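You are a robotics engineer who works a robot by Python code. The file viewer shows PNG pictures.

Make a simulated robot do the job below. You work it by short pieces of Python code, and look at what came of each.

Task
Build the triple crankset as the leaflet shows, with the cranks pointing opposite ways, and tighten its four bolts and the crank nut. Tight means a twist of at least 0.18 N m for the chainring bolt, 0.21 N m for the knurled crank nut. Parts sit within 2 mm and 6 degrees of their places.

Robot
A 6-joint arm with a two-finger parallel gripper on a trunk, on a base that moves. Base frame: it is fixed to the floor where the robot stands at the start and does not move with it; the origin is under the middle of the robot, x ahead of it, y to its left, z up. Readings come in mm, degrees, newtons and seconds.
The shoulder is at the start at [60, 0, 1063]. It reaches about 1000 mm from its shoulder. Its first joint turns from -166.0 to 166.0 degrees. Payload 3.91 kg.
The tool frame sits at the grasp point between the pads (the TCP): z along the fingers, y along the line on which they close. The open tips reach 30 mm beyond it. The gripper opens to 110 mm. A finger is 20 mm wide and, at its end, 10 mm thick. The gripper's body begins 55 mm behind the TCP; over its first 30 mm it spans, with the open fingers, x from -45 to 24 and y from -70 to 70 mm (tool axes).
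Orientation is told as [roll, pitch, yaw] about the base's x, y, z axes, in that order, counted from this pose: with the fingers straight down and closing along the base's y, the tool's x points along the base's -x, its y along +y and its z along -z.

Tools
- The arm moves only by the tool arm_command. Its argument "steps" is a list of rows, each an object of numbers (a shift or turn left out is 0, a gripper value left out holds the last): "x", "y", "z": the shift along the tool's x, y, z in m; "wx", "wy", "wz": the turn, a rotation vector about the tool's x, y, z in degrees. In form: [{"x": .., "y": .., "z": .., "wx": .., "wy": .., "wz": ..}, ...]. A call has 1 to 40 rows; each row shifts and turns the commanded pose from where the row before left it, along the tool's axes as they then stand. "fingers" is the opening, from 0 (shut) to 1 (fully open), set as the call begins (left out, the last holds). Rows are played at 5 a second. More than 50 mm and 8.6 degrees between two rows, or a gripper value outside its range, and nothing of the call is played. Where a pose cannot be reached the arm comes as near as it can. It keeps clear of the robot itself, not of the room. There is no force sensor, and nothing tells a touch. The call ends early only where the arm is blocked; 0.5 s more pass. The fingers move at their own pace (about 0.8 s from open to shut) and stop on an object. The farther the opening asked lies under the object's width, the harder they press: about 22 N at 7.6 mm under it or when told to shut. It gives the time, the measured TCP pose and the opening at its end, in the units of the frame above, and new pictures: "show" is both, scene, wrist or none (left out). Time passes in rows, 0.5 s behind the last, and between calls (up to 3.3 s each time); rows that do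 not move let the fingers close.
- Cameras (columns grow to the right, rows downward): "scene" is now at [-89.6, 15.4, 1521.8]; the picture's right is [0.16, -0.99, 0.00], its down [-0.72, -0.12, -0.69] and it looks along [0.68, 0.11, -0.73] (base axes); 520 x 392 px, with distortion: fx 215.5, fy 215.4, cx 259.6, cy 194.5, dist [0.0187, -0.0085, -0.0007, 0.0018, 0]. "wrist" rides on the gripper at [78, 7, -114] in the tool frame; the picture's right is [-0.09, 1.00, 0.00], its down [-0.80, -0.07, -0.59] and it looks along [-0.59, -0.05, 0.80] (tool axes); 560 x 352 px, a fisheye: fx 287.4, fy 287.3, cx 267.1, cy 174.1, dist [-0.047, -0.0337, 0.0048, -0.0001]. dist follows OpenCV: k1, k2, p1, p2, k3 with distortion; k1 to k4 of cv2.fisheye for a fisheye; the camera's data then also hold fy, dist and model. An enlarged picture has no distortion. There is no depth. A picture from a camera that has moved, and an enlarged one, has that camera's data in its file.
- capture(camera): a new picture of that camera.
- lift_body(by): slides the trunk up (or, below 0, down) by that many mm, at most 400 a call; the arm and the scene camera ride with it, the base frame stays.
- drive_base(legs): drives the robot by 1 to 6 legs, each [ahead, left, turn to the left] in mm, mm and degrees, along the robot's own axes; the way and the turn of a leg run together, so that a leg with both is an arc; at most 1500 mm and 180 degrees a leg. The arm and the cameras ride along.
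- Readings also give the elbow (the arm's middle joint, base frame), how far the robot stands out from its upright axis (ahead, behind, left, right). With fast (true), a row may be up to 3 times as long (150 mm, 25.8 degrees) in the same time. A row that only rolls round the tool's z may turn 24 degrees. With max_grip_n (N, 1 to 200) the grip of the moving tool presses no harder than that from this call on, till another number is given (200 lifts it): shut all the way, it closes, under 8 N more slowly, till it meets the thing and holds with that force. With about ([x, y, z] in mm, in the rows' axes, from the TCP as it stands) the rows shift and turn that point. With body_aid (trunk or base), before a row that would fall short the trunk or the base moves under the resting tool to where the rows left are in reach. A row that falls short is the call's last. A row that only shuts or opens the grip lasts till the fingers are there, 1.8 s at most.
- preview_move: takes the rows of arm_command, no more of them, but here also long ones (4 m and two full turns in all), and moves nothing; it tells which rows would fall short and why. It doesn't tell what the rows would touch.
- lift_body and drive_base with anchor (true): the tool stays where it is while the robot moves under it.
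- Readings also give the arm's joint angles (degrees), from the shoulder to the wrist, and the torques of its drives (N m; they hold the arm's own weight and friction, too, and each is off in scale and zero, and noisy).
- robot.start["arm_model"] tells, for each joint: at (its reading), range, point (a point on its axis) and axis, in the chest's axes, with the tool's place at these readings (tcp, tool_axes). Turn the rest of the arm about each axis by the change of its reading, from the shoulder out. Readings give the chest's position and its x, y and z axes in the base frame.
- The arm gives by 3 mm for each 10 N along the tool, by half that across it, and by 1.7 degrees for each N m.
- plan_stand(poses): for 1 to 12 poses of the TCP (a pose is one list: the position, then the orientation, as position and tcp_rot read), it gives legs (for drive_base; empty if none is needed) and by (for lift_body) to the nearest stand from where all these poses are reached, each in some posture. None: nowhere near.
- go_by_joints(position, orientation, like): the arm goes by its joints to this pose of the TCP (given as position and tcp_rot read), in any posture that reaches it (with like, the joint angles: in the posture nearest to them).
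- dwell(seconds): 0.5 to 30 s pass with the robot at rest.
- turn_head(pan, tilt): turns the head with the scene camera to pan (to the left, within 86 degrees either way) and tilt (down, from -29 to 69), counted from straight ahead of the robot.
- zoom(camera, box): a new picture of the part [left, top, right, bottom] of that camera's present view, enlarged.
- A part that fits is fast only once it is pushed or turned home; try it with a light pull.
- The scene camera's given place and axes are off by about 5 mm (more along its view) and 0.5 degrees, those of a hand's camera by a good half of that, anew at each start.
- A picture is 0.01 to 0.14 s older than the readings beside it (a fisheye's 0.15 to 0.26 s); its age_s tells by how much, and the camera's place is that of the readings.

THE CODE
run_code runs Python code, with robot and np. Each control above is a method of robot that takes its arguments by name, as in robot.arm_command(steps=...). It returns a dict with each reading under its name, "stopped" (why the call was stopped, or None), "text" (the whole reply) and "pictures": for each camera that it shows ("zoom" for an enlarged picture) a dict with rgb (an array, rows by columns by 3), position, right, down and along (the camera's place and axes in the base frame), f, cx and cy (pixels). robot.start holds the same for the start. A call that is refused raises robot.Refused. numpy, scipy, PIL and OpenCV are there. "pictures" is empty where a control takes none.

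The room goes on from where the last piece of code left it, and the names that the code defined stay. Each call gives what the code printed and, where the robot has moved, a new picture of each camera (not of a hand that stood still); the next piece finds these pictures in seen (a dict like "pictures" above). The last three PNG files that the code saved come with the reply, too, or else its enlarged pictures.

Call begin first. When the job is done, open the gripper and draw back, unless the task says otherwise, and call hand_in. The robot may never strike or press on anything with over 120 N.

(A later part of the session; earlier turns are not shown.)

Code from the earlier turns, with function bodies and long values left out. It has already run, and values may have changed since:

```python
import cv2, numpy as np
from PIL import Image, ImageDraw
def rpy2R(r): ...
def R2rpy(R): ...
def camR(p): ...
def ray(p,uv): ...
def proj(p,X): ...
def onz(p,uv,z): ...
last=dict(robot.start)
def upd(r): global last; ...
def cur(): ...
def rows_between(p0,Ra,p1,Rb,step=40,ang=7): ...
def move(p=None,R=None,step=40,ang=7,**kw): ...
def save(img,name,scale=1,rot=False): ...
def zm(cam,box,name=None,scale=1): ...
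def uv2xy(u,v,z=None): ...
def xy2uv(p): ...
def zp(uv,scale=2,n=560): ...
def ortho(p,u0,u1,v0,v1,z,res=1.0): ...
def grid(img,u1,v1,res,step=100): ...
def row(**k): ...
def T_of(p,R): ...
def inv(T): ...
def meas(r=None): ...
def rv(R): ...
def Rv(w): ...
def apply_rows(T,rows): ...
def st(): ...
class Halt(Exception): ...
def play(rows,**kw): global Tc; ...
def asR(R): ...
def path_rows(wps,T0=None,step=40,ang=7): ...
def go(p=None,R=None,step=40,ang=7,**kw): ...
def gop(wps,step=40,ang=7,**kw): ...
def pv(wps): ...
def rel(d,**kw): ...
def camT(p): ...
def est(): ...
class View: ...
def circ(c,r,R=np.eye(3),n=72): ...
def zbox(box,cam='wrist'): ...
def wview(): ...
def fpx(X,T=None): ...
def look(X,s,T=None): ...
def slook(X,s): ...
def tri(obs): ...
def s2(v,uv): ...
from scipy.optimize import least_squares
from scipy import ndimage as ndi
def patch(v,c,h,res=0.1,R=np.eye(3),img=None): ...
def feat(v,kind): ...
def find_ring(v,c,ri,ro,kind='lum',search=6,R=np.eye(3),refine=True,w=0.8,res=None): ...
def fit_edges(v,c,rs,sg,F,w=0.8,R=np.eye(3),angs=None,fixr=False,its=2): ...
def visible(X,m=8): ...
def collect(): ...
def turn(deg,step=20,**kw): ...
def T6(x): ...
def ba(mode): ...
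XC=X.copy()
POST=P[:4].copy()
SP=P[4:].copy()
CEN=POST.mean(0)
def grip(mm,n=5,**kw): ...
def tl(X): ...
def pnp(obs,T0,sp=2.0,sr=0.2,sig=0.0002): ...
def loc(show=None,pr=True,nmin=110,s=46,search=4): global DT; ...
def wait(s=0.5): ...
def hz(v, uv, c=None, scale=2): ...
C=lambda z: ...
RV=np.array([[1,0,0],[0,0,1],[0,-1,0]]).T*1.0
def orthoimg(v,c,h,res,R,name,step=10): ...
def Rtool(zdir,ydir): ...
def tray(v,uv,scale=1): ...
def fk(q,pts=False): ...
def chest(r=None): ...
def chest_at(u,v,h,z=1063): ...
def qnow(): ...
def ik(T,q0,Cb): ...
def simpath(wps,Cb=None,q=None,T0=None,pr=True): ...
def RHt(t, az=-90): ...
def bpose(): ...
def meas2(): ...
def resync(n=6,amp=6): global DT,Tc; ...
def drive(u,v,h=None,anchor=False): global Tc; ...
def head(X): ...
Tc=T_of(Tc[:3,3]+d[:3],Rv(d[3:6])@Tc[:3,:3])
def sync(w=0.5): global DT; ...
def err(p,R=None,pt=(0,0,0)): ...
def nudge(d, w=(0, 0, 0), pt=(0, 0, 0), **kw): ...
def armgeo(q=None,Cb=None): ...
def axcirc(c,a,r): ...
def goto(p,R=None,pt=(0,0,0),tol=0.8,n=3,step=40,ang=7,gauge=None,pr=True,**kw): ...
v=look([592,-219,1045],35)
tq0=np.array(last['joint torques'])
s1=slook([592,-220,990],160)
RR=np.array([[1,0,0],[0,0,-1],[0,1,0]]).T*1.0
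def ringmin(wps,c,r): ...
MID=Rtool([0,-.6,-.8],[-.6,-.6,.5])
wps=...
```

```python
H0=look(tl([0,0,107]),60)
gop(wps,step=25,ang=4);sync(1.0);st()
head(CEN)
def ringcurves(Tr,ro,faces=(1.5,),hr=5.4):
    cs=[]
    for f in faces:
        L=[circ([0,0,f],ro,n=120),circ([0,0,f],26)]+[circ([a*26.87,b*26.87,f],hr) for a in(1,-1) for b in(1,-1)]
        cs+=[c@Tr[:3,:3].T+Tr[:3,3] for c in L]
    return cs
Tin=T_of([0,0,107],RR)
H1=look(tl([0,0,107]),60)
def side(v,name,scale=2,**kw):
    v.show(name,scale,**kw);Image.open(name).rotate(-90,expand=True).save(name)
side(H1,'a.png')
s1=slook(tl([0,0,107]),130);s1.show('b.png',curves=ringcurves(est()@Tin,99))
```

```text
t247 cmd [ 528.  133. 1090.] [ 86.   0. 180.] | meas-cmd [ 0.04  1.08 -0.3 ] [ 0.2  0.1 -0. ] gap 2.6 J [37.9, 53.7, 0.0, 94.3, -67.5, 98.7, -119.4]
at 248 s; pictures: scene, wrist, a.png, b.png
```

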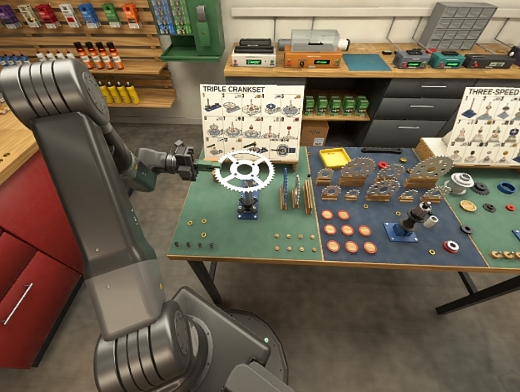

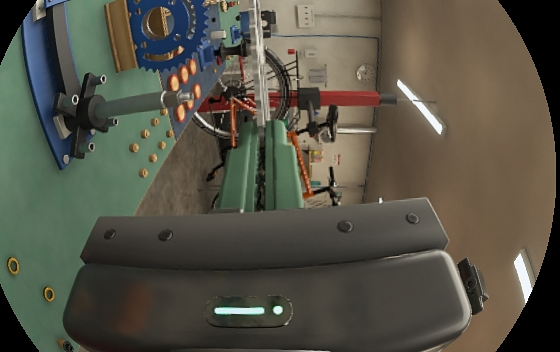

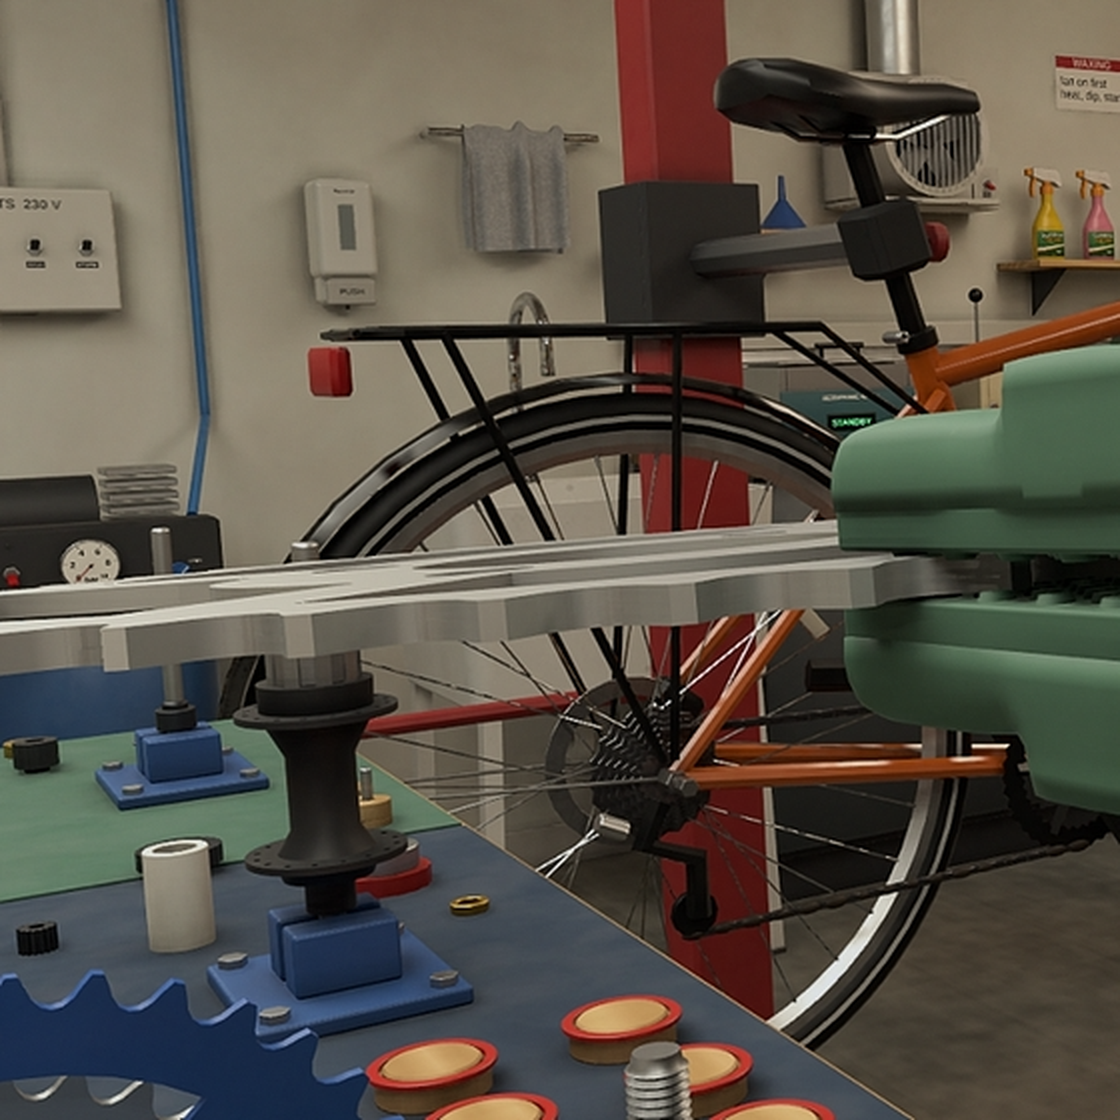

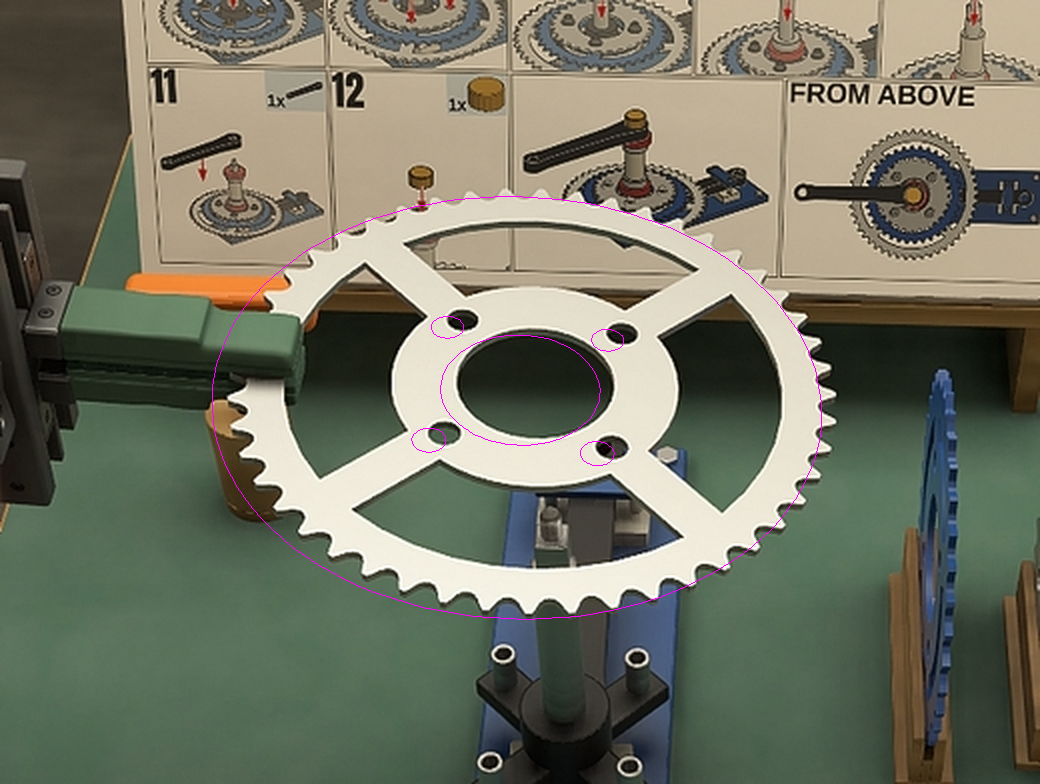

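```python
STOP=np.array([CEN[0],CEN[1],1019.7])
def scal(items,Tread,prior=(5,0.5)):
    # items: (world point, camera ray); returns camera pose
    def mk(x): return T_of(Tread[:3,3]+x[:3],Rv(x[3:])@Tread[:3,:3])
    def f(x):
        C=mk(x);r=[]
        for Pw,d in items:
            q=(Pw-C[:3,3])@C[:3,:3];r+=list((q/np.linalg.norm(q)-d)/0.0001)
        return np.r_[r,x[:3]/prior[0],x[3:]/prior[1]]
    s=least_squares(f,np.zeros(6),loss='soft_l1',f_scale=2);return mk(s.x),s
sa=slook(CEN,60);sb=slook(SP.mean(0),60);items=[]
for p in POST:
    c,inf=find_ring(sa,p,3.55,4.55,'min',search=10);print(c-p,inf);items.append((p,sa.rc(sa.proj(c))))
for p in SP:
    c,inf=find_ring(sb,p,5.6,8.3,'R',search=10);print(c-p,inf);items.append((p,sb.rc(sb.proj(c))))
TS,s=scal(items,sa.Tread);print(s.x,np.abs(s.fun[:-6]).max());DS=inv(sa.Tread)@TS
sa.T=TS;sa.show('a.png',pts=list(POST)+[STOP])
s1=slook(tl([0,0,107]),60);s1.T=TS;s1.show('b.png',curves=ringcurves(est()@Tin,99))
# edge-on strip from the hand camera
def strip(vs,name,Tr,b0=-22,b1=22,e0=-3.2,e1=0.4,n=1400,m=700,pts=None):
    # bearing/elevation about the ring's normal, as seen from the hand camera
    o=vs[0].T[:3,3];nz=Tr[:3,2];f=Tr[:3,3]-o;f-=nz*(f@nz);f/=np.linalg.norm(f);rt=np.cross(f,nz)
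    Bq,Eq=np.meshgrid(np.radians(np.linspace(b0,b1,n)),np.radians(np.linspace(e1,e0,m)))
    Xs=o+200*(np.cos(Bq)[...,None]*f+np.sin(Bq)[...,None]*rt+np.tan(Eq)[...,None]*nz)
    img=np.zeros((m,n,3),np.uint8)
    for v in vs:
        a=v.sample(Xs);q=v.proj(Xs);ok=(q>2).all(-1)&(q<557).all(-1);img[ok]=a[ok]
    im=Image.fromarray(img);d=ImageDraw.Draw(im)
    def px(X):
        X=np.array(X)-o;b=np.degrees(np.arctan2(X@rt,X@f));e=np.degrees(np.arctan2(X@nz,np.hypot(X@rt,X@f)))
        return np.c_[(b-b0)/(b1-b0)*(n-1),(e1-e)/(e1-e0)*(m-1)]
    for c in pts or []: d.line([tuple(a) for a in px(c)],fill=(255,0,255))
    im.save(name);return img,px
HV=[look(tl([x,0,z]),22) for x,z in [(-27,80),(0,107),(27,134)]]
img,px=strip(HV,'c.png',est()@Tin,-16,16,-4.5,-0.5,pts=ringcurves(est()@Tin,99)[1:])
```

```text
[ 6.16 -4.9   0.  ] {'score': 99.63249969482422, 'rms': 0.074, 'n': 153, 'r': array([4.6 , 3.57])}
[ 5.98 -4.92  0.  ] {'score': 98.29777526855469, 'rms': 0.079, 'n': 138, 'r': array([4.61, 3.52])}
[ 6.38 -5.14  0.  ] {'score': 102.39517211914062, 'rms': 0.076, 'n': 157, 'r': array([4.61, 3.57])}
[ 6.26 -5.13  0.  ] {'score': 100.25129699707031, 'rms': 0.095, 'n': 149, 'r': array([4.63, 3.59])}
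[ 6.84 -5.27  0.  ] {'score': 142.79910278320312, 'rms': 0.076, 'n': 140, 'r': array([8.06, 5.8 ])}
[ 6.92 -5.55  0.  ] {'score': 148.09384155273438, 'rms': 0.089, 'n': 127, 'r': array([8.08, 5.77])}
[ 6.89 -5.94  0.  ] {'score': 127.77914428710938, 'rms': 0.153, 'n': 112, 'r': array([8.25, 5.56])}
[-1.95 -1.73  4.05  0.31  0.39  0.34] 1.1140351744828512
at 248 s; pictures: a.png, b.png, c.png
```

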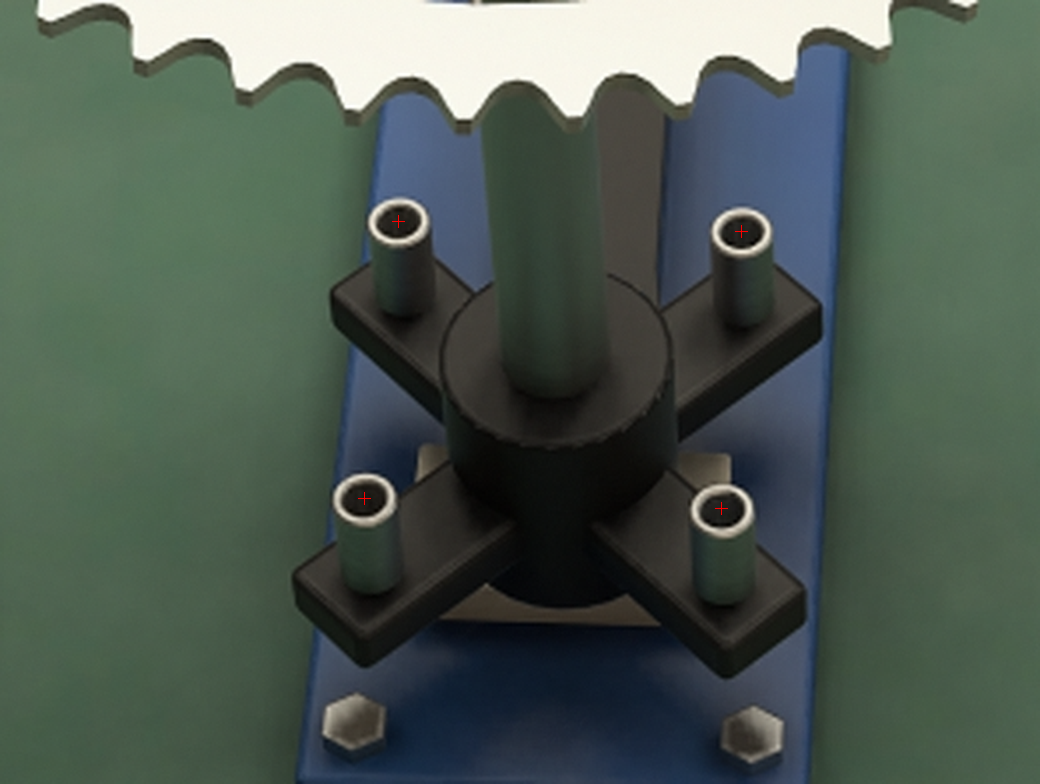

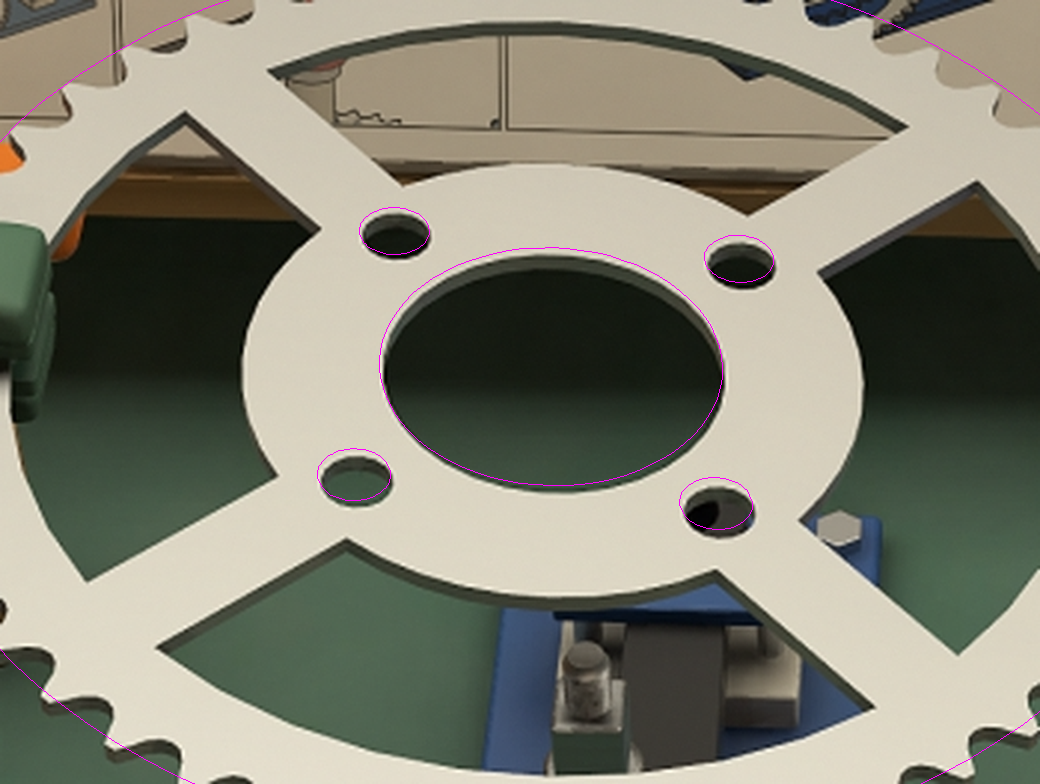

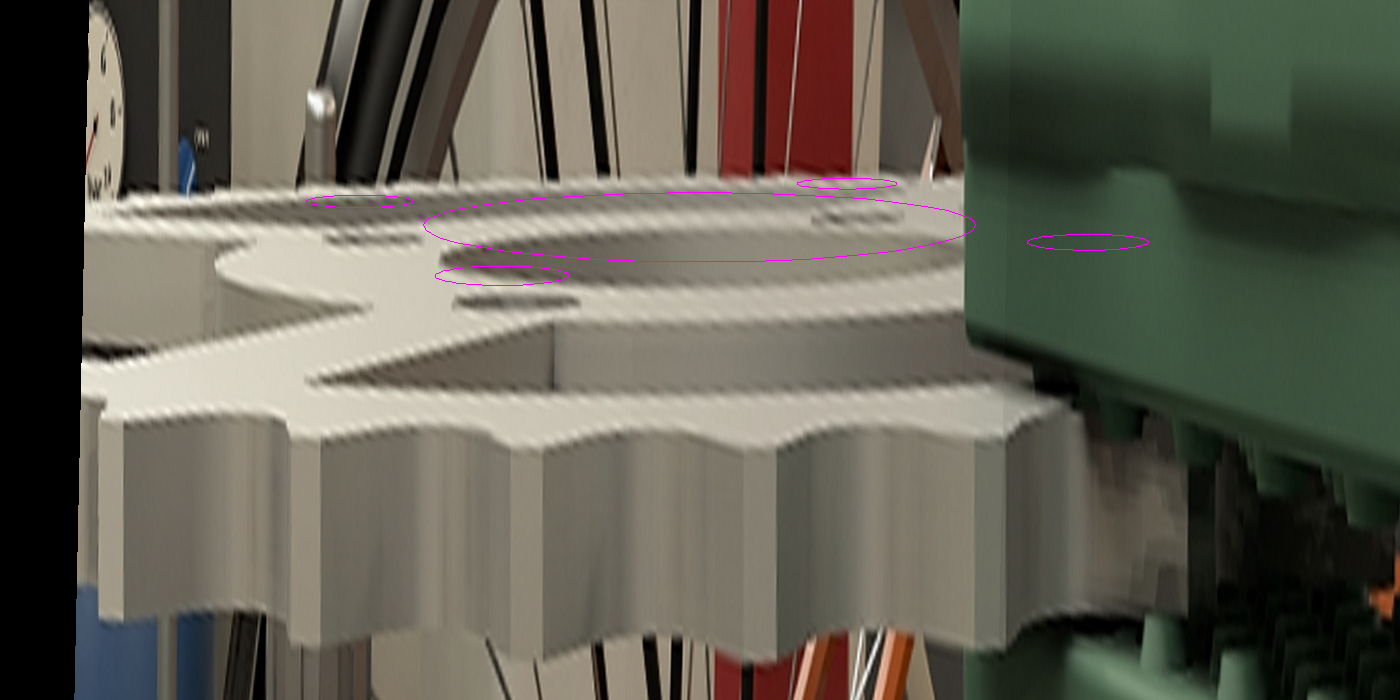

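```python
ANC={'peg':[[362,-90,862],[412,-90,862],[412,-133,862],[362,-133,862]],'bolt':[[365,135,875],[365,178,875],[365,220,875]],'end':[[735,57,864],[735,-6,864]]}
def sref():
    global SREF,TSREF
    SREF={};TSREF=TS.copy()
    for k,ps in ANC.items():
        v=slook(np.mean(ps,0),65);v.T=TS.copy();SREF[k]=v
def shift(va,vb,p,h=12,res=0.25,search=8):
    A,_=patch(va,p,h,res,img=feat(va,'R'));B,_=patch(vb,p,h+search,res,img=feat(vb,'R'))
    C=cv2.matchTemplate(B,A,cv2.TM_CCOEFF_NORMED);i,j=np.unravel_index(C.argmax(),C.shape)
    if not(0<i<C.shape[0]-1 and 0<j<C.shape[1]-1): return None,0
    sub=lambda a,b,c:0.5*(a-c)/(a-2*b+c)
    return np.array([i+sub(*C[i-1:i+2,j]),j+sub(*C[i,j-1:j+2])])*res-search,C.max()
def sanchor(use=('peg','bolt','end'),pr=False):
    global TS
    items=[]
    for k in use:
        v=slook(np.mean(ANC[k],0),65);v.T=TSREF
        for p in ANC[k]:
            d,c=shift(SREF[k],v,p)
            if pr: print(k,d,round(c,2))
            if c>0.85: items.append((np.array(p,float),v.rc(v.proj(np.array(p,float)+np.r_[d,0]))))
    TS,s=scal(items,TSREF,(1.0,0.1));print('anchor',len(items),s.x,'res %.1f'%np.abs(s.fun[:-6]).max());return TS
sref()
Tin=T_of([-1.4,-0.8,107],RR@Rv([-0.6,0,0]))
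def ringgo(p,t,yaw=0.2,**kw):
    # put the held ring's centre at p, dipping t degrees toward -v
    Rr=Rv([0,0,yaw])@RHt(t)@RR;R=Rr@Tin[:3,:3].T
    goto(p,R,pt=Tin[:3,3],**kw)
print((est()@Tin)[:3,3],(est()@Tin)[:3,2])
ringgo([CEN[0],CEN[1],1050],4,step=15,tol=1.5);ringgo([CEN[0],CEN[1],960],4,step=15,tol=1.5);st()
sanchor(pr=True);v=loc(nmin=70);side(v,'a.png')
s1=slook(tl([0,0,107]),60);s1.T=TS;s1.show('b.png',curves=ringcurves(est()@Tin,99))
HV=[look(tl([x,0,z]),22) for x,z in [(-27,80),(0,107),(27,134)]]
img,px=strip(HV,'c.png',est()@Tin,-16,16,-4.5,-0.5,pts=ringcurves(est()@Tin,99)[1:])
```

```text
[ 526.62   27.41 1081.33] [ 0.   -0.06  1.  ]
goto err [ 0.98  0.33 -0.57] [ 0.17 -0.11  0.09] n 1
goto err [0.59 0.06 1.01] [ 0.17 -0.16  0.09] n 1
t254 cmd [527.95 130.62 967.81] [  85.4    0.  -179.8] | meas-cmd [0.5  1.01 0.29] [-0.2  0.1 -0.1] gap 2.6 J [38.1, 68.0, 0.0, 91.4, -66.4, 93.8, -108.9]
peg [-0.08 -0.05] 1.0
peg [-0.08 -0.04] 1.0
peg [-0.08 -0.05] 1.0
peg [-0.08 -0.04] 1.0
bolt [-0.22 -0.16] 0.97
bolt [-0.22 -0.13] 0.96
bolt [-0.15 -0.1 ] 0.94
end [ 1.96 -1.82] 0.99
end None 0
anchor 8 [ 3.68 -2.06  1.58  0.13  0.28  0.08] res 15.1
loc: only 0
at 253 s; pictures: scene, wrist, a.png, b.png, c.png
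```

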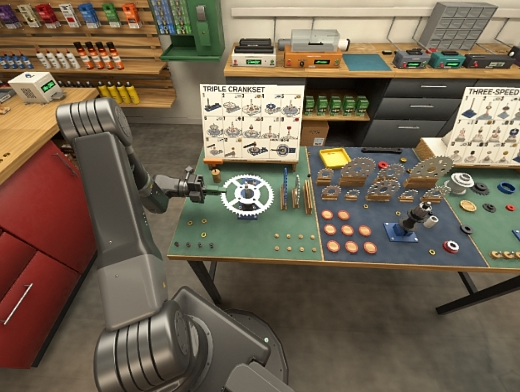

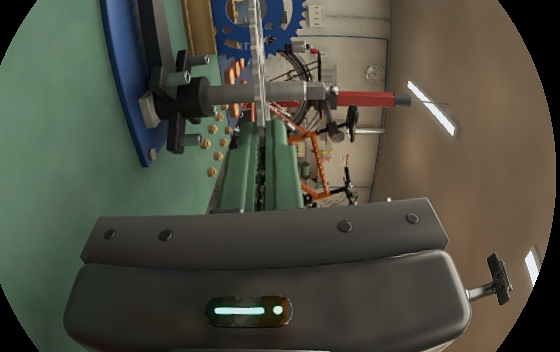

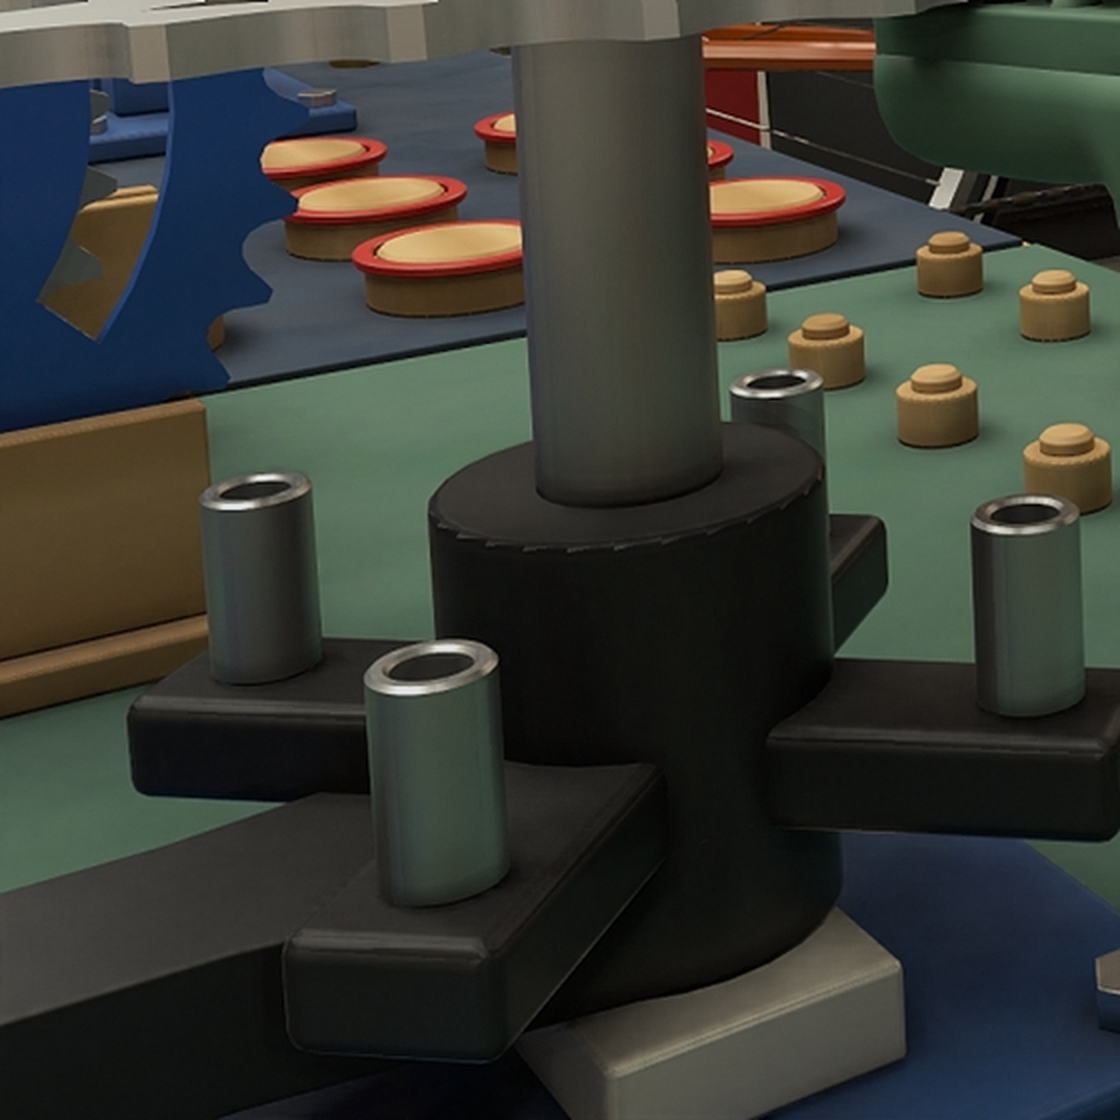

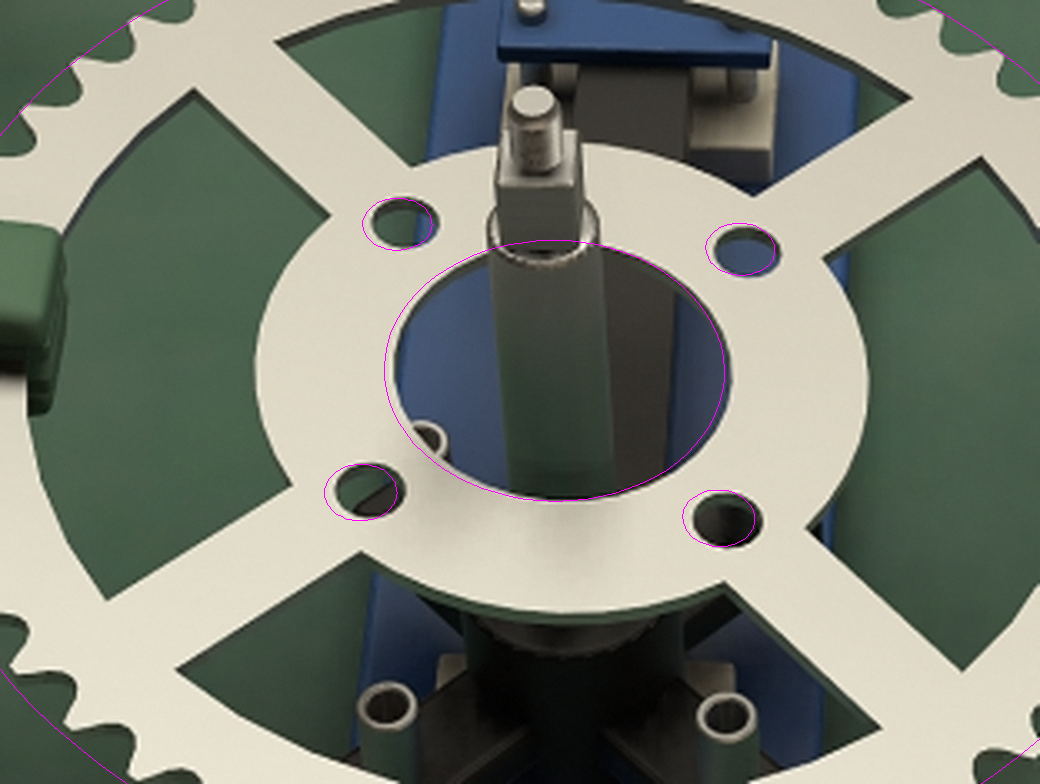

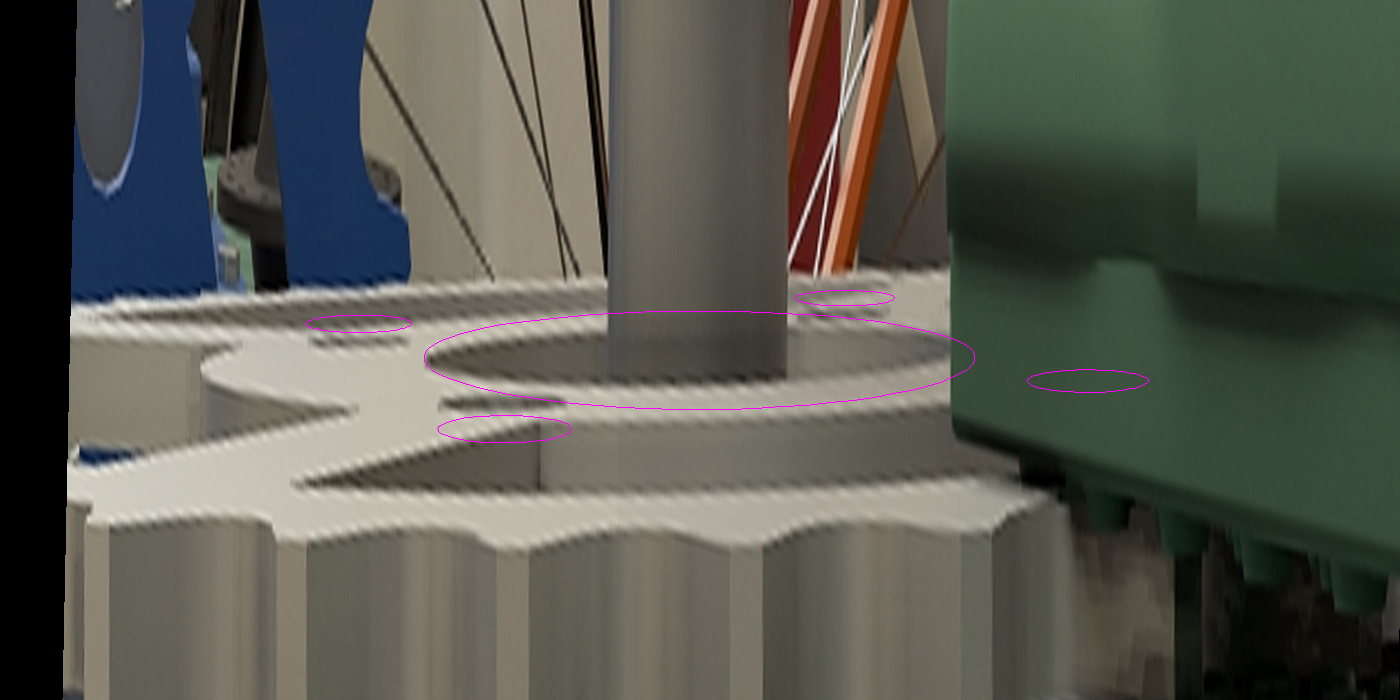

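```python
del ANC['end']
HOLES=np.array([[a*26.87,b*26.87,1.5] for a in(1,-1) for b in(1,-1)])
def tool_strip(Tin,name=None,b0=-17,b1=17,e0=-5,e1=-0.5,n=1400,m=700,ro=99,draw=True,hs=24):
    c=Tin[:3,3];vs=[look(tl(c+np.array([x,0,z])),hs) for x,z in [(-27,-27),(0,0),(27,27)]]
    o=XC[:3,3];nz=np.array([0,1.,0]);f=np.array([0,0,c[2]])-o;f[1]=0;f/=np.linalg.norm(f);rt=np.cross(f,nz)
    def dirs(x,y):
        b=np.radians(b0+(b1-b0)*np.array(x,float)/(n-1));e=np.radians(e1+(e0-e1)*np.array(y,float)/(m-1))
        d=np.cos(b)[...,None]*f+np.sin(b)[...,None]*rt+np.tan(e)[...,None]*nz;return d/np.linalg.norm(d,axis=-1,keepdims=True)
    def px(X):
        X=np.array(X)-o;b=np.degrees(np.arctan2(X@rt,X@f));e=np.degrees(np.arctan2(X@nz,np.hypot(X@rt,X@f)))
        return np.c_[(b-b0)/(b1-b0)*(n-1),(e1-e)/(e1-e0)*(m-1)]
    Dd=dirs(*np.meshgrid(np.arange(n),np.arange(m)))@XC[:3,:3];img=np.zeros((m,n,3),np.uint8)
    for v in vs:
        q=v.pc(Dd).reshape(m,n,2).astype(np.float32);a=cv2.remap(v.rgb,q[...,0],q[...,1],cv2.INTER_CUBIC);ok=(q>2).all(-1)&(q<557).all(-1);img[ok]=a[ok]
    S_=dict(img=img,dirs=dirs,px=px)
    if name: draw_strip(S_,Tin if draw else None,name,ro)
    return S_
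def draw_strip(S_,Tin,name,ro):
    im=Image.fromarray(S_['img']);d=ImageDraw.Draw(im)
    if Tin is not None:
        for c in ringcurves(Tin,ro): d.line([tuple(a) for a in S_['px'](c)],fill=(255,0,255))
    im.save(name)
def cyl_bearing(v,c,r,z0,z1,search=3,res=0.05):
    o=v.T[:3,3];f=np.r_[np.array(c[:2])-o[:2],0];f/=np.linalg.norm(f);rt=np.array([f[1],-f[0],0])
    t=np.arange(-r-search-1,r+search+1+res/2,res);zz=np.linspace(z0,z1,24)
    X=np.r_[c[:2],0]+t[None,:,None]*rt+zz[:,None,None]*np.array([0,0,1.])
    Pp=v.sample(X,v.rgb.astype(np.float32));G=np.linalg.norm(ndi.gaussian_filter1d(Pp,2,axis=1,order=1),axis=2);G=np.sqrt(np.median(G,0))
    ds=np.arange(-search,search+0.01,0.02);best=(-1,)
    for dr in np.arange(-0.15,0.151,0.05):
        sc=np.interp(ds-r-dr,t,G)*np.interp(ds+r+dr,t,G);k=sc.argmax()
        if sc[k]>best[0]: best=(sc[k],ds[k],dr)
    P_=np.r_[c[:2],(z0+z1)/2]+best[1]*rt
    return v.rc(v.proj(P_)),best
def scene_holes(Tr,hr=5.3,search=3,kind='dark',s=60,w=0.9,pr=True):
    v=slook(Tr[:3,3],s);v.T=TS;F=feat(v,kind);out=[]
    for h in HOLES:
        p=(Tr@np.r_[h,1])[:3];c,_=find_ring(v,p,0,hr,kind,search=search,R=Tr[:3,:3],refine=False)
        c,rs,inf=fit_edges(v,c,[hr],[-1],F,w,Tr[:3,:3]);ok=inf['n']>50 and abs(rs[0]-hr)<0.35
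        if pr: print('  hole',h[:2],c-p,np.round(rs,2),inf,ok)
        if ok: out.append((h,v.ray(v.proj(c))))
    return v,out
def joint(wobs,bear,sobs,Tin0,M,fixin=False,grip_z=18):
    def mk(x): return T_of(M[:3,3]+x[:3],Rv(x[3:6])@M[:3,:3]),T_of(Tin0[:3,3]+x[6:9],Rv(x[9:12])@Tin0[:3,:3])
    def f(x):
        T,Ti=mk(x);r=[]
        for h,d in wobs:
            q=(Ti@np.r_[h,1])[:3]-XC[:3,3];r+=list((q/np.linalg.norm(q)-d)/0.0004)
        C=T@XC
        for c,d in bear:
            dw=C[:3,:3]@d;n=np.array([dw[1],-dw[0]]);n/=np.linalg.norm(n);r.append(n@(np.array(c[:2])-C[:2,3])/0.06)
        for h,d in sobs:
            q=(T@Ti@np.r_[h,1])[:3]-TS[:3,3];r+=list((q/np.linalg.norm(q)-d)/0.00012)
        r+=list(x[:3]/0.6)+list(x[3:6]/0.1)
        if fixin: r+=list(x[6:12]/0.02)
        else: r+=list(x[6:9]/2)+list(x[9:12]/1.5)+[((np.array([0,0,grip_z])-Ti[:3,3])@Ti[:3,2])/0.3]
        return np.array(r)
    s=least_squares(f,np.zeros(12),loss='soft_l1',f_scale=2);T,Ti=mk(s.x)
    print('joint dx',s.x[:6],'in',Ti[:3,3],rv(Ti[:3,:3]@RR.T),'maxres %.1f'%np.abs(s.fun).max())
    return T,Ti
def post_bearings(z0,z1,use=(0,2,3),pr=True,name=None,spz=None):
    v=look([CEN[0],CEN[1],(z0+z1)/2],48);out=[]
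    for i in use:
        d,b=cyl_bearing(v,POST[i],5.0,z0,z1);out.append((POST[i],d))
        if pr: print('  post',i,np.round(b,2))
    if spz:
        d,b=cyl_bearing(v,CEN,8.5,*spz);out.append((CEN,d))
        if pr: print('  spindle',np.round(b,2))
    return v,out
def report(Tr):
    Hh=HOLES@Tr[:3,:3].T+Tr[:3,3]
    for h in Hh:
        i=np.linalg.norm(POST[:,:2]-h[:2],axis=1).argmin();print('  post',i,'hole-post',h[:2]-POST[i,:2],'top z %.1f'%h[2])
Tin=T_of([-1.4,-0.8,107.5],RR@Rv([0.6,0,0]))
sanchor(('peg','bolt'))
SS=tool_strip(Tin,'c.png')
v,bear=post_bearings(894,905,spz=(915,935));s1,sobs=scene_holes(est()@Tin)
print(SS['px'](HOLES@Tin[:3,:3].T+Tin[:3,3]))
```

```text
anchor 7 [ 0.05  0.11  0.17  0.01  0.   -0.02] res 0.7
  post 0 [13.53  0.3   0.  ]
  post 2 [8.89 0.16 0.  ]
  post 3 [6.67 0.26 0.05]
  spindle [14.31  0.3   0.  ]
  hole [26.87 26.87] [ 0.22 -0.71 -0.06] [5.31] {'rms': 0.048, 'n': 89} True
  hole [ 26.87 -26.87] [ 0.28 -0.75 -0.07] [5.29] {'rms': 0.054, 'n': 87} True
  hole [-26.87  26.87] [ 0.05 -0.79 -0.07] [5.3] {'rms': 0.059, 'n': 89} True
  hole [-26.87 -26.87] [ 0.11 -0.83 -0.07] [5.3] {'rms': 0.055, 'n': 90} True
[[ 529.16  266.15]
 [ 392.89  215.71]
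 [1077.02  234.31]
 [ 849.39  197.58]]
at 253 s; pictures: c.png
```

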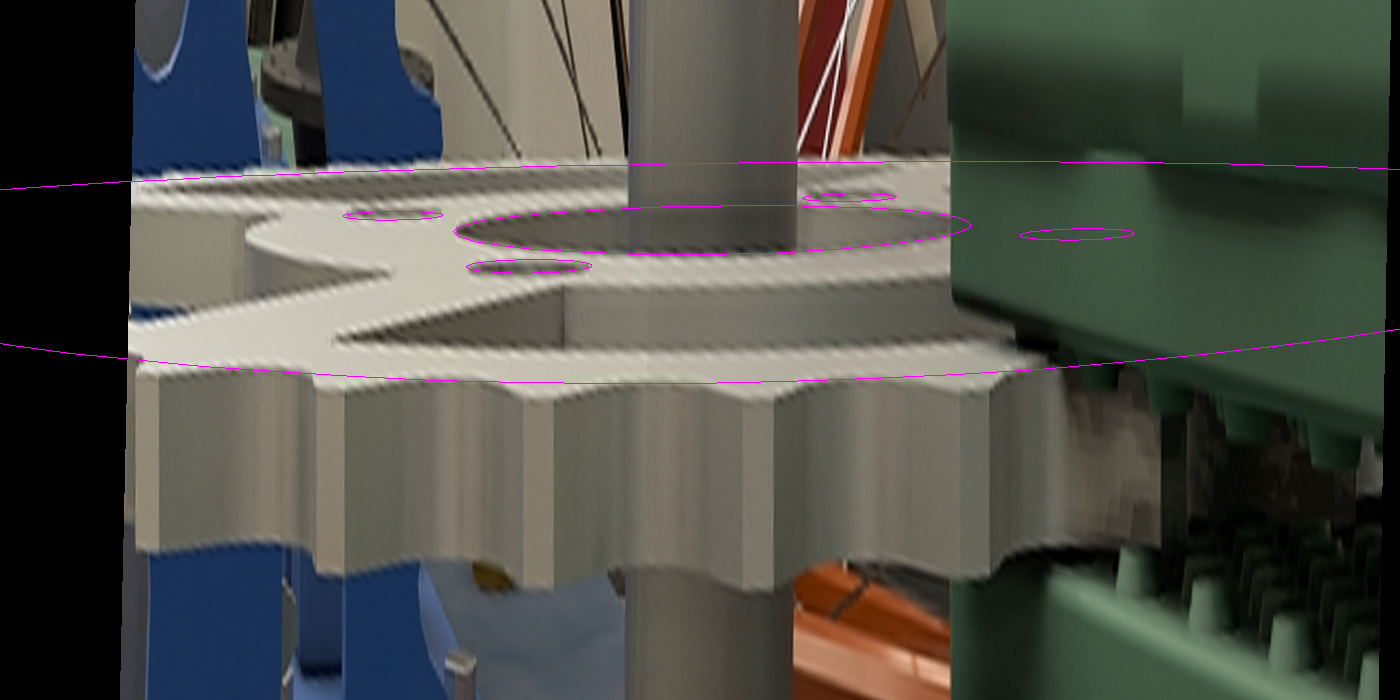

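```python
def wrist_holes(S_,Tin,use=(0,1,3),pr=True,ch=None,dy=14):
    g=S_['img'].astype(np.float32);g=g.mean(2) if ch is None else g[...,ch];out=[]
    for i in use:
        c=S_['px'](circ(HOLES[i],5.3)@Tin[:3,:3].T+Tin[:3,3]);x0,y0=(c.max(0)+c.min(0))/2;hw=(c[:,0].max()-c[:,0].min())/2;hh=max(2.5,(c[:,1].max()-c[:,1].min())/2)
        ky,kx=np.mgrid[-int(hh+6):int(hh+6)+1,-int(hw+10):int(hw+10)+1];ins=(kx/hw)**2+(ky/hh)**2<=1;ou=(~ins)&((kx/(hw+10))**2+(ky/(hh+6))**2<=1.0)
        K=(ou/ou.sum()-ins/ins.sum()).astype(np.float32);C=cv2.filter2D(g,-1,K)
        sub=C[int(y0)-dy:int(y0)+dy+1,int(x0)-25:int(x0)+26];a,b=np.unravel_index(sub.argmax(),sub.shape)
        x,y=int(x0)-25+b,int(y0)-dy+a
        if pr: print('  whole',i,x,y,'off %.1f %.1f'%(x-x0,y-y0),'score %.1f'%sub.max())
        out.append((HOLES[i],S_['dirs'](x,y)))
    return out
wobs=wrist_holes(SS,Tin)
T,Tin=joint(wobs,bear,sobs,Tin,meas2());DT=T@inv(Tc);report(T@Tin)
ringgo([CEN[0],CEN[1],916],4,step=10,tol=1.5);st()
def ringmeas(z0=893,z1=902,spz=(925,945),use=(0,2,3),fixin=False,pr=False,kind='dark',anch=('peg','bolt')):
    global DT,Tin,s1,vv
    sync(0.6)
    if anch: sanchor(anch)
    vv,bear=post_bearings(z0,z1,use=use,spz=None,pr=pr)
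    if spz:
        v2=look([CEN[0],CEN[1],np.mean(spz)],30);d,b=cyl_bearing(v2,CEN,8.5,*spz);bear.append((CEN,d))
    s1,sobs=scene_holes(est()@Tin,pr=pr,kind=kind)
    T,Ti=joint(wobs,bear,sobs,Tin,est(),fixin);DT=T@inv(Tc);Tin=Ti;vv.T=T@XC
    Tr=T@Tin;print(' ring centre',Tr[:3,3]-np.r_[CEN[:2],0],'normal',np.degrees(Tr[:2,2]),'nb',len(bear),'ns',len(sobs));report(Tr);return Tr
Tr=ringmeas(pr=True);side(vv,'a.png');s1.show('b.png',curves=[circ(p,5) for p in POST])
```

```text
whole 0 528 268 off -1.1 1.7 score 65.5
  whole 1 393 213 off 0.1 -2.8 score 46.9
  whole 3 851 194 off 1.6 -3.7 score 31.6
joint dx [-0.12 -0.51  0.17  0.02 -0.02  0.11] in [ -1.48  -0.8  107.78] [ 0.46 -0.13  0.06] maxres 1.2
  post 2 hole-post [-0.54 -1.65] top z 962.8
  post 3 hole-post [-0.67 -1.43] top z 958.2
  post 0 hole-post [-0.5  -1.53] top z 962.9
  post 1 hole-post [-0.62 -1.31] top z 958.3
goto err [ 0.2  -0.33 -0.26] [ 0.2   0.12 -0.11] n 1
t256 cmd [528.75 131.62 923.84] [  86.61    0.04 -179.58] | meas-cmd [-0.44  1.07 -0.14] [-0.09 -0.06 -0.02] gap 2.6 J [37.9, 74.0, 0.0, 88.8, -66.6, 93.5, -105.6]
anchor 7 [ 0.1   0.05 -0.09 -0.   -0.    0.  ] res 0.2
  post 0 [0.7  2.   0.15]
  post 2 [10.61 -0.2   0.  ]
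  post 3 [ 8.89 -0.1   0.  ]
  hole [26.87 26.87] [0.54 0.13 0.01] [5.29] {'rms': 0.059, 'n': 89} True
  hole [ 26.87 -26.87] [0.59 0.05 0.  ] [5.3] {'rms': 0.057, 'n': 90} True
  hole [-26.87  26.87] [ 0.36 -0.06 -0.  ] [5.28] {'rms': 0.052, 'n': 89} True
  hole [-26.87 -26.87] [ 0.43 -0.12 -0.01] [5.29] {'rms': 0.056, 'n': 89} True
joint dx [-0.91 -2.26  0.39 -0.06 -0.2   0.08] in [ -0.82  -0.7  105.6 ] [ 0.51 -0.09 -0.02] maxres 24.7
 ring centre [ -0.17   0.28 916.99] normal [-0.21 -3.79] nb 4 ns 4
  post 2 hole-post [-0.33  0.24] top z 920.4
  post 3 hole-post [-0.06  0.38] top z 916.8
  post 0 hole-post [-0.29 -0.02] top z 920.1
  post 1 hole-post [-0.01  0.12] top z 916.6
at 257 s; pictures: scene, wrist, a.png, b.png
```

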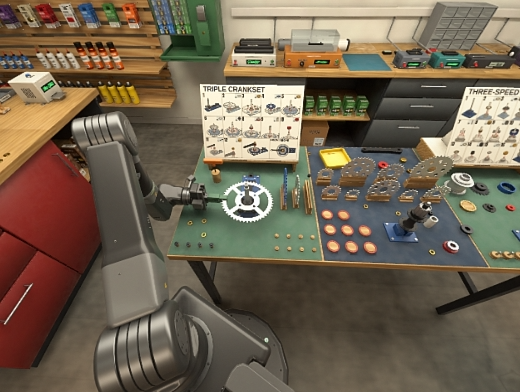

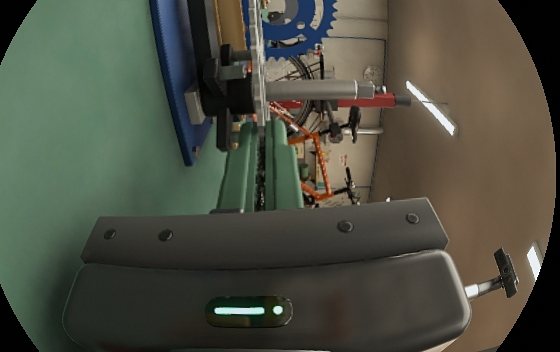

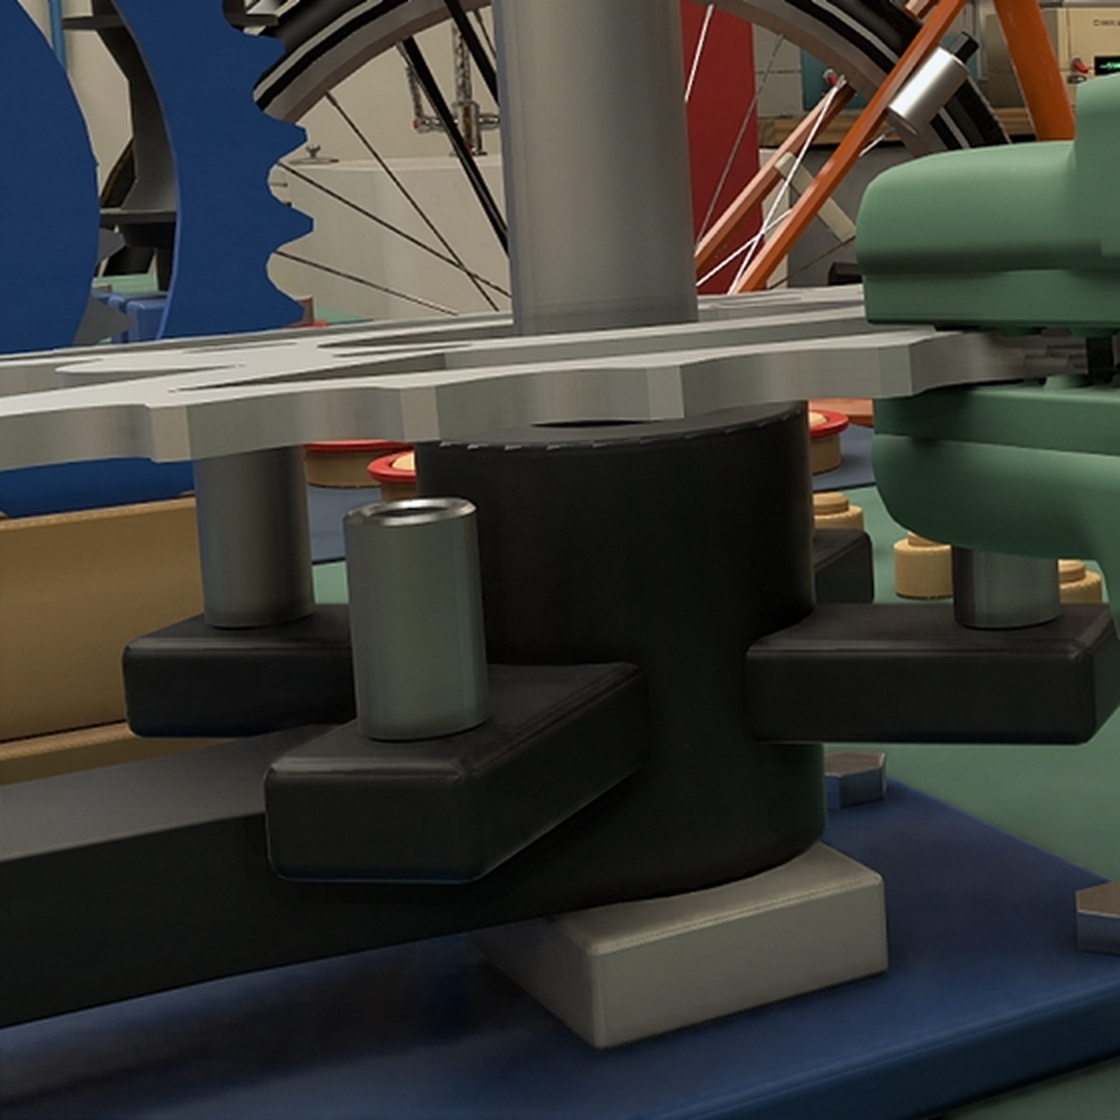

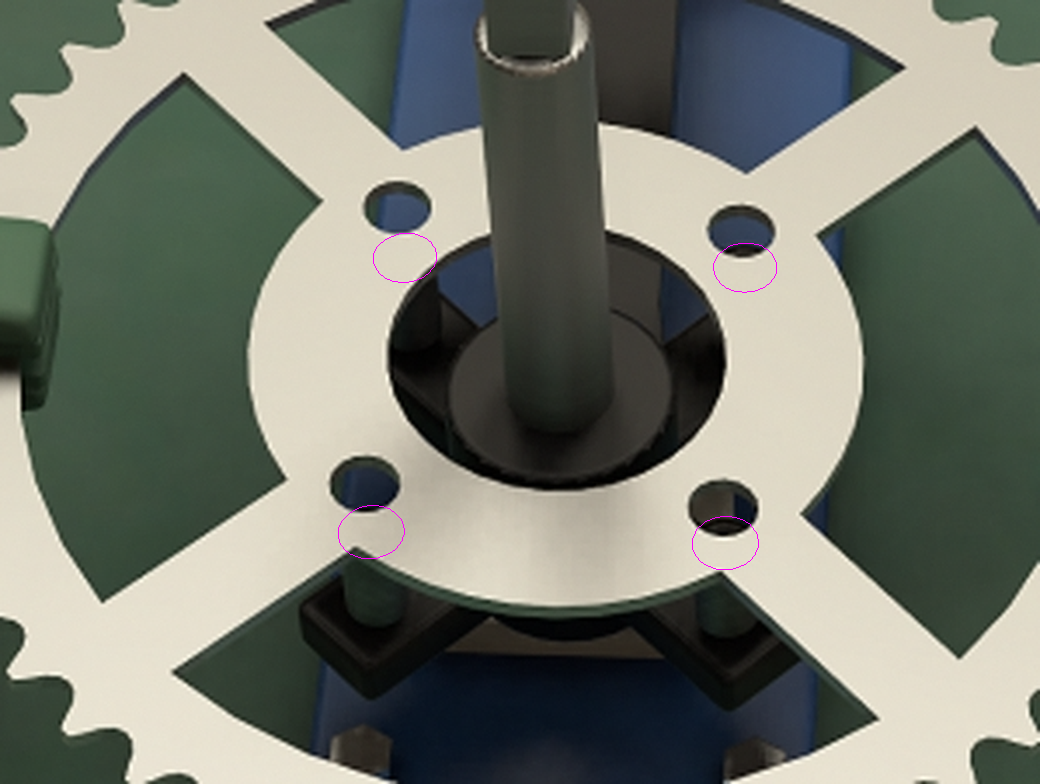

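```python
def post_bearings(z0,z1,use=(0,2,3),pr=True,name=None,spz=None):
    v=look([CEN[0],CEN[1],(z0+z1)/2],48);out=[]
    for i in use:
        d,b=cyl_bearing(v,POST[i],5.0,z0,z1,search=2.2)
        if b[0]>3.5 and abs(b[2])<0.11: out.append((POST[i],d))
        if pr: print('  post',i,np.round(b,2))
    return v,out
Tin=T_of([-1.48,-0.8,107.78],Rv([0.46,-0.13,0.06])@RR)
def ringfix(Tr,z,t=4,gain=0.85,yaw=0.22):
    Rw=Rv([0,0,yaw])@RHt(t)@RR;w=rv(Rw@Tr[:3,:3].T);w=np.where(np.abs(w)>0.12,w,0)
    d=np.array([CEN[0],CEN[1],z])-Tr[:3,3];d[:2]*=gain
    nudge(d,w*gain,Tin[:3,3],step=3)
Tr=ringmeas(891.5,897,fixin=True,pr=True)
for i in range(4):
    ringfix(Tr,913);Tr=ringmeas(891.5,897,use=(2,3),fixin=True,anch=None)
    Hh=HOLES@Tr[:3,:3].T+Tr[:3,3]
    if max(np.linalg.norm(POST[:,:2]-h[:2],axis=1).min() for h in Hh)<0.3: break
side(vv,'a.png');st()
```

```text
anchor 7 [ 0.1   0.04 -0.09 -0.   -0.    0.  ] res 0.1
  post 0 [ 7.92 -0.2  -0.05]
  post 2 [11.58 -0.16  0.  ]
  post 3 [ 9.34 -0.1  -0.05]
  hole [26.87 26.87] [0.47 0.13 0.01] [5.31] {'rms': 0.059, 'n': 85} True
  hole [ 26.87 -26.87] [0.6  0.05 0.  ] [5.28] {'rms': 0.063, 'n': 89} True
  hole [-26.87  26.87] [ 0.28 -0.04 -0.  ] [5.31] {'rms': 0.067, 'n': 88} True
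  hole [-26.87 -26.87] [ 0.39 -0.13 -0.01] [5.29] {'rms': 0.054, 'n': 90} True
joint dx [-0.32 -0.07  0.73 -0.01 -0.01  0.09] in [ -1.48  -0.8  107.78] [ 0.46 -0.13  0.06] maxres 1.4
 ring centre [ -0.26   0.25 917.  ] normal [-0.1  -3.79] nb 4 ns 4
  post 2 hole-post [-0.39  0.19] top z 920.3
  post 3 hole-post [-0.17  0.34] top z 916.8
  post 0 hole-post [-0.35 -0.02] top z 920.2
  post 1 hole-post [-0.12  0.11] top z 916.7
joint dx [-0.33 -0.09 -0.11  0.01 -0.02  0.09] in [ -1.48  -0.8  107.78] [ 0.46 -0.13  0.06] maxres 1.2
 ring centre [  0.46   0.49 913.1 ] normal [-0.11 -3.84] nb 3 ns 4
  post 2 hole-post [0.32 0.43] top z 916.5
  post 3 hole-post [0.55 0.58] top z 912.9
  post 0 hole-post [0.37 0.21] top z 916.3
  post 1 hole-post [0.6  0.35] top z 912.7
joint dx [ 0.26 -0.01  0.58  0.01  0.01  0.06] in [ -1.48  -0.8  107.78] [ 0.46 -0.13  0.06] maxres 1.2
 ring centre [ -0.87  -0.16 912.63] normal [-0.09 -4.  ] nb 3 ns 4
  post 2 hole-post [-0.77 -0.47] top z 916.0
  post 3 hole-post [-1.01 -0.31] top z 912.3
  post 0 hole-post [-0.73 -0.22] top z 916.0
  post 1 hole-post [-0.96 -0.07] top z 912.2
joint dx [ 0.04  0.56 -0.14  0.01 -0.03  0.08] in [ -1.48  -0.8  107.78] [ 0.46 -0.13  0.06] maxres 1.2
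 ring centre [ -0.6    1.24 913.62] normal [-0.09 -3.99] nb 3 ns 4
  post 2 hole-post [-0.49  0.92] top z 917.0
  post 3 hole-post [-0.76  1.08] top z 913.3
  post 0 hole-post [-0.45  1.2 ] top z 916.9
  post 1 hole-post [-0.71  1.34] top z 913.2
joint dx [-0.28 -0.11  0.05 -0.   -0.06  0.16] in [ -1.48  -0.8  107.78] [ 0.45 -0.13  0.06] maxres 1.6
 ring centre [  0.37  -0.51 912.13] normal [ 0.03 -4.2 ] nb 3 ns 4
  post 2 hole-post [ 0.26 -0.61] top z 915.6
  post 3 hole-post [ 0.44 -0.44] top z 911.7
  post 0 hole-post [ 0.3  -0.79] top z 915.6
  post 1 hole-post [ 0.5  -0.63] top z 911.7
t262 cmd [529.71 130.03 920.06] [  86.3   -0.2 -179.5] | meas-cmd [-0.43  2.13  0.54] [ 0.11 -0.09 -0.1 ] gap 2.6 J [38.0, 74.3, 0.0, 88.6, -66.6, 93.0, -105.6]
at 262 s; pictures: scene, wrist, a.png
```

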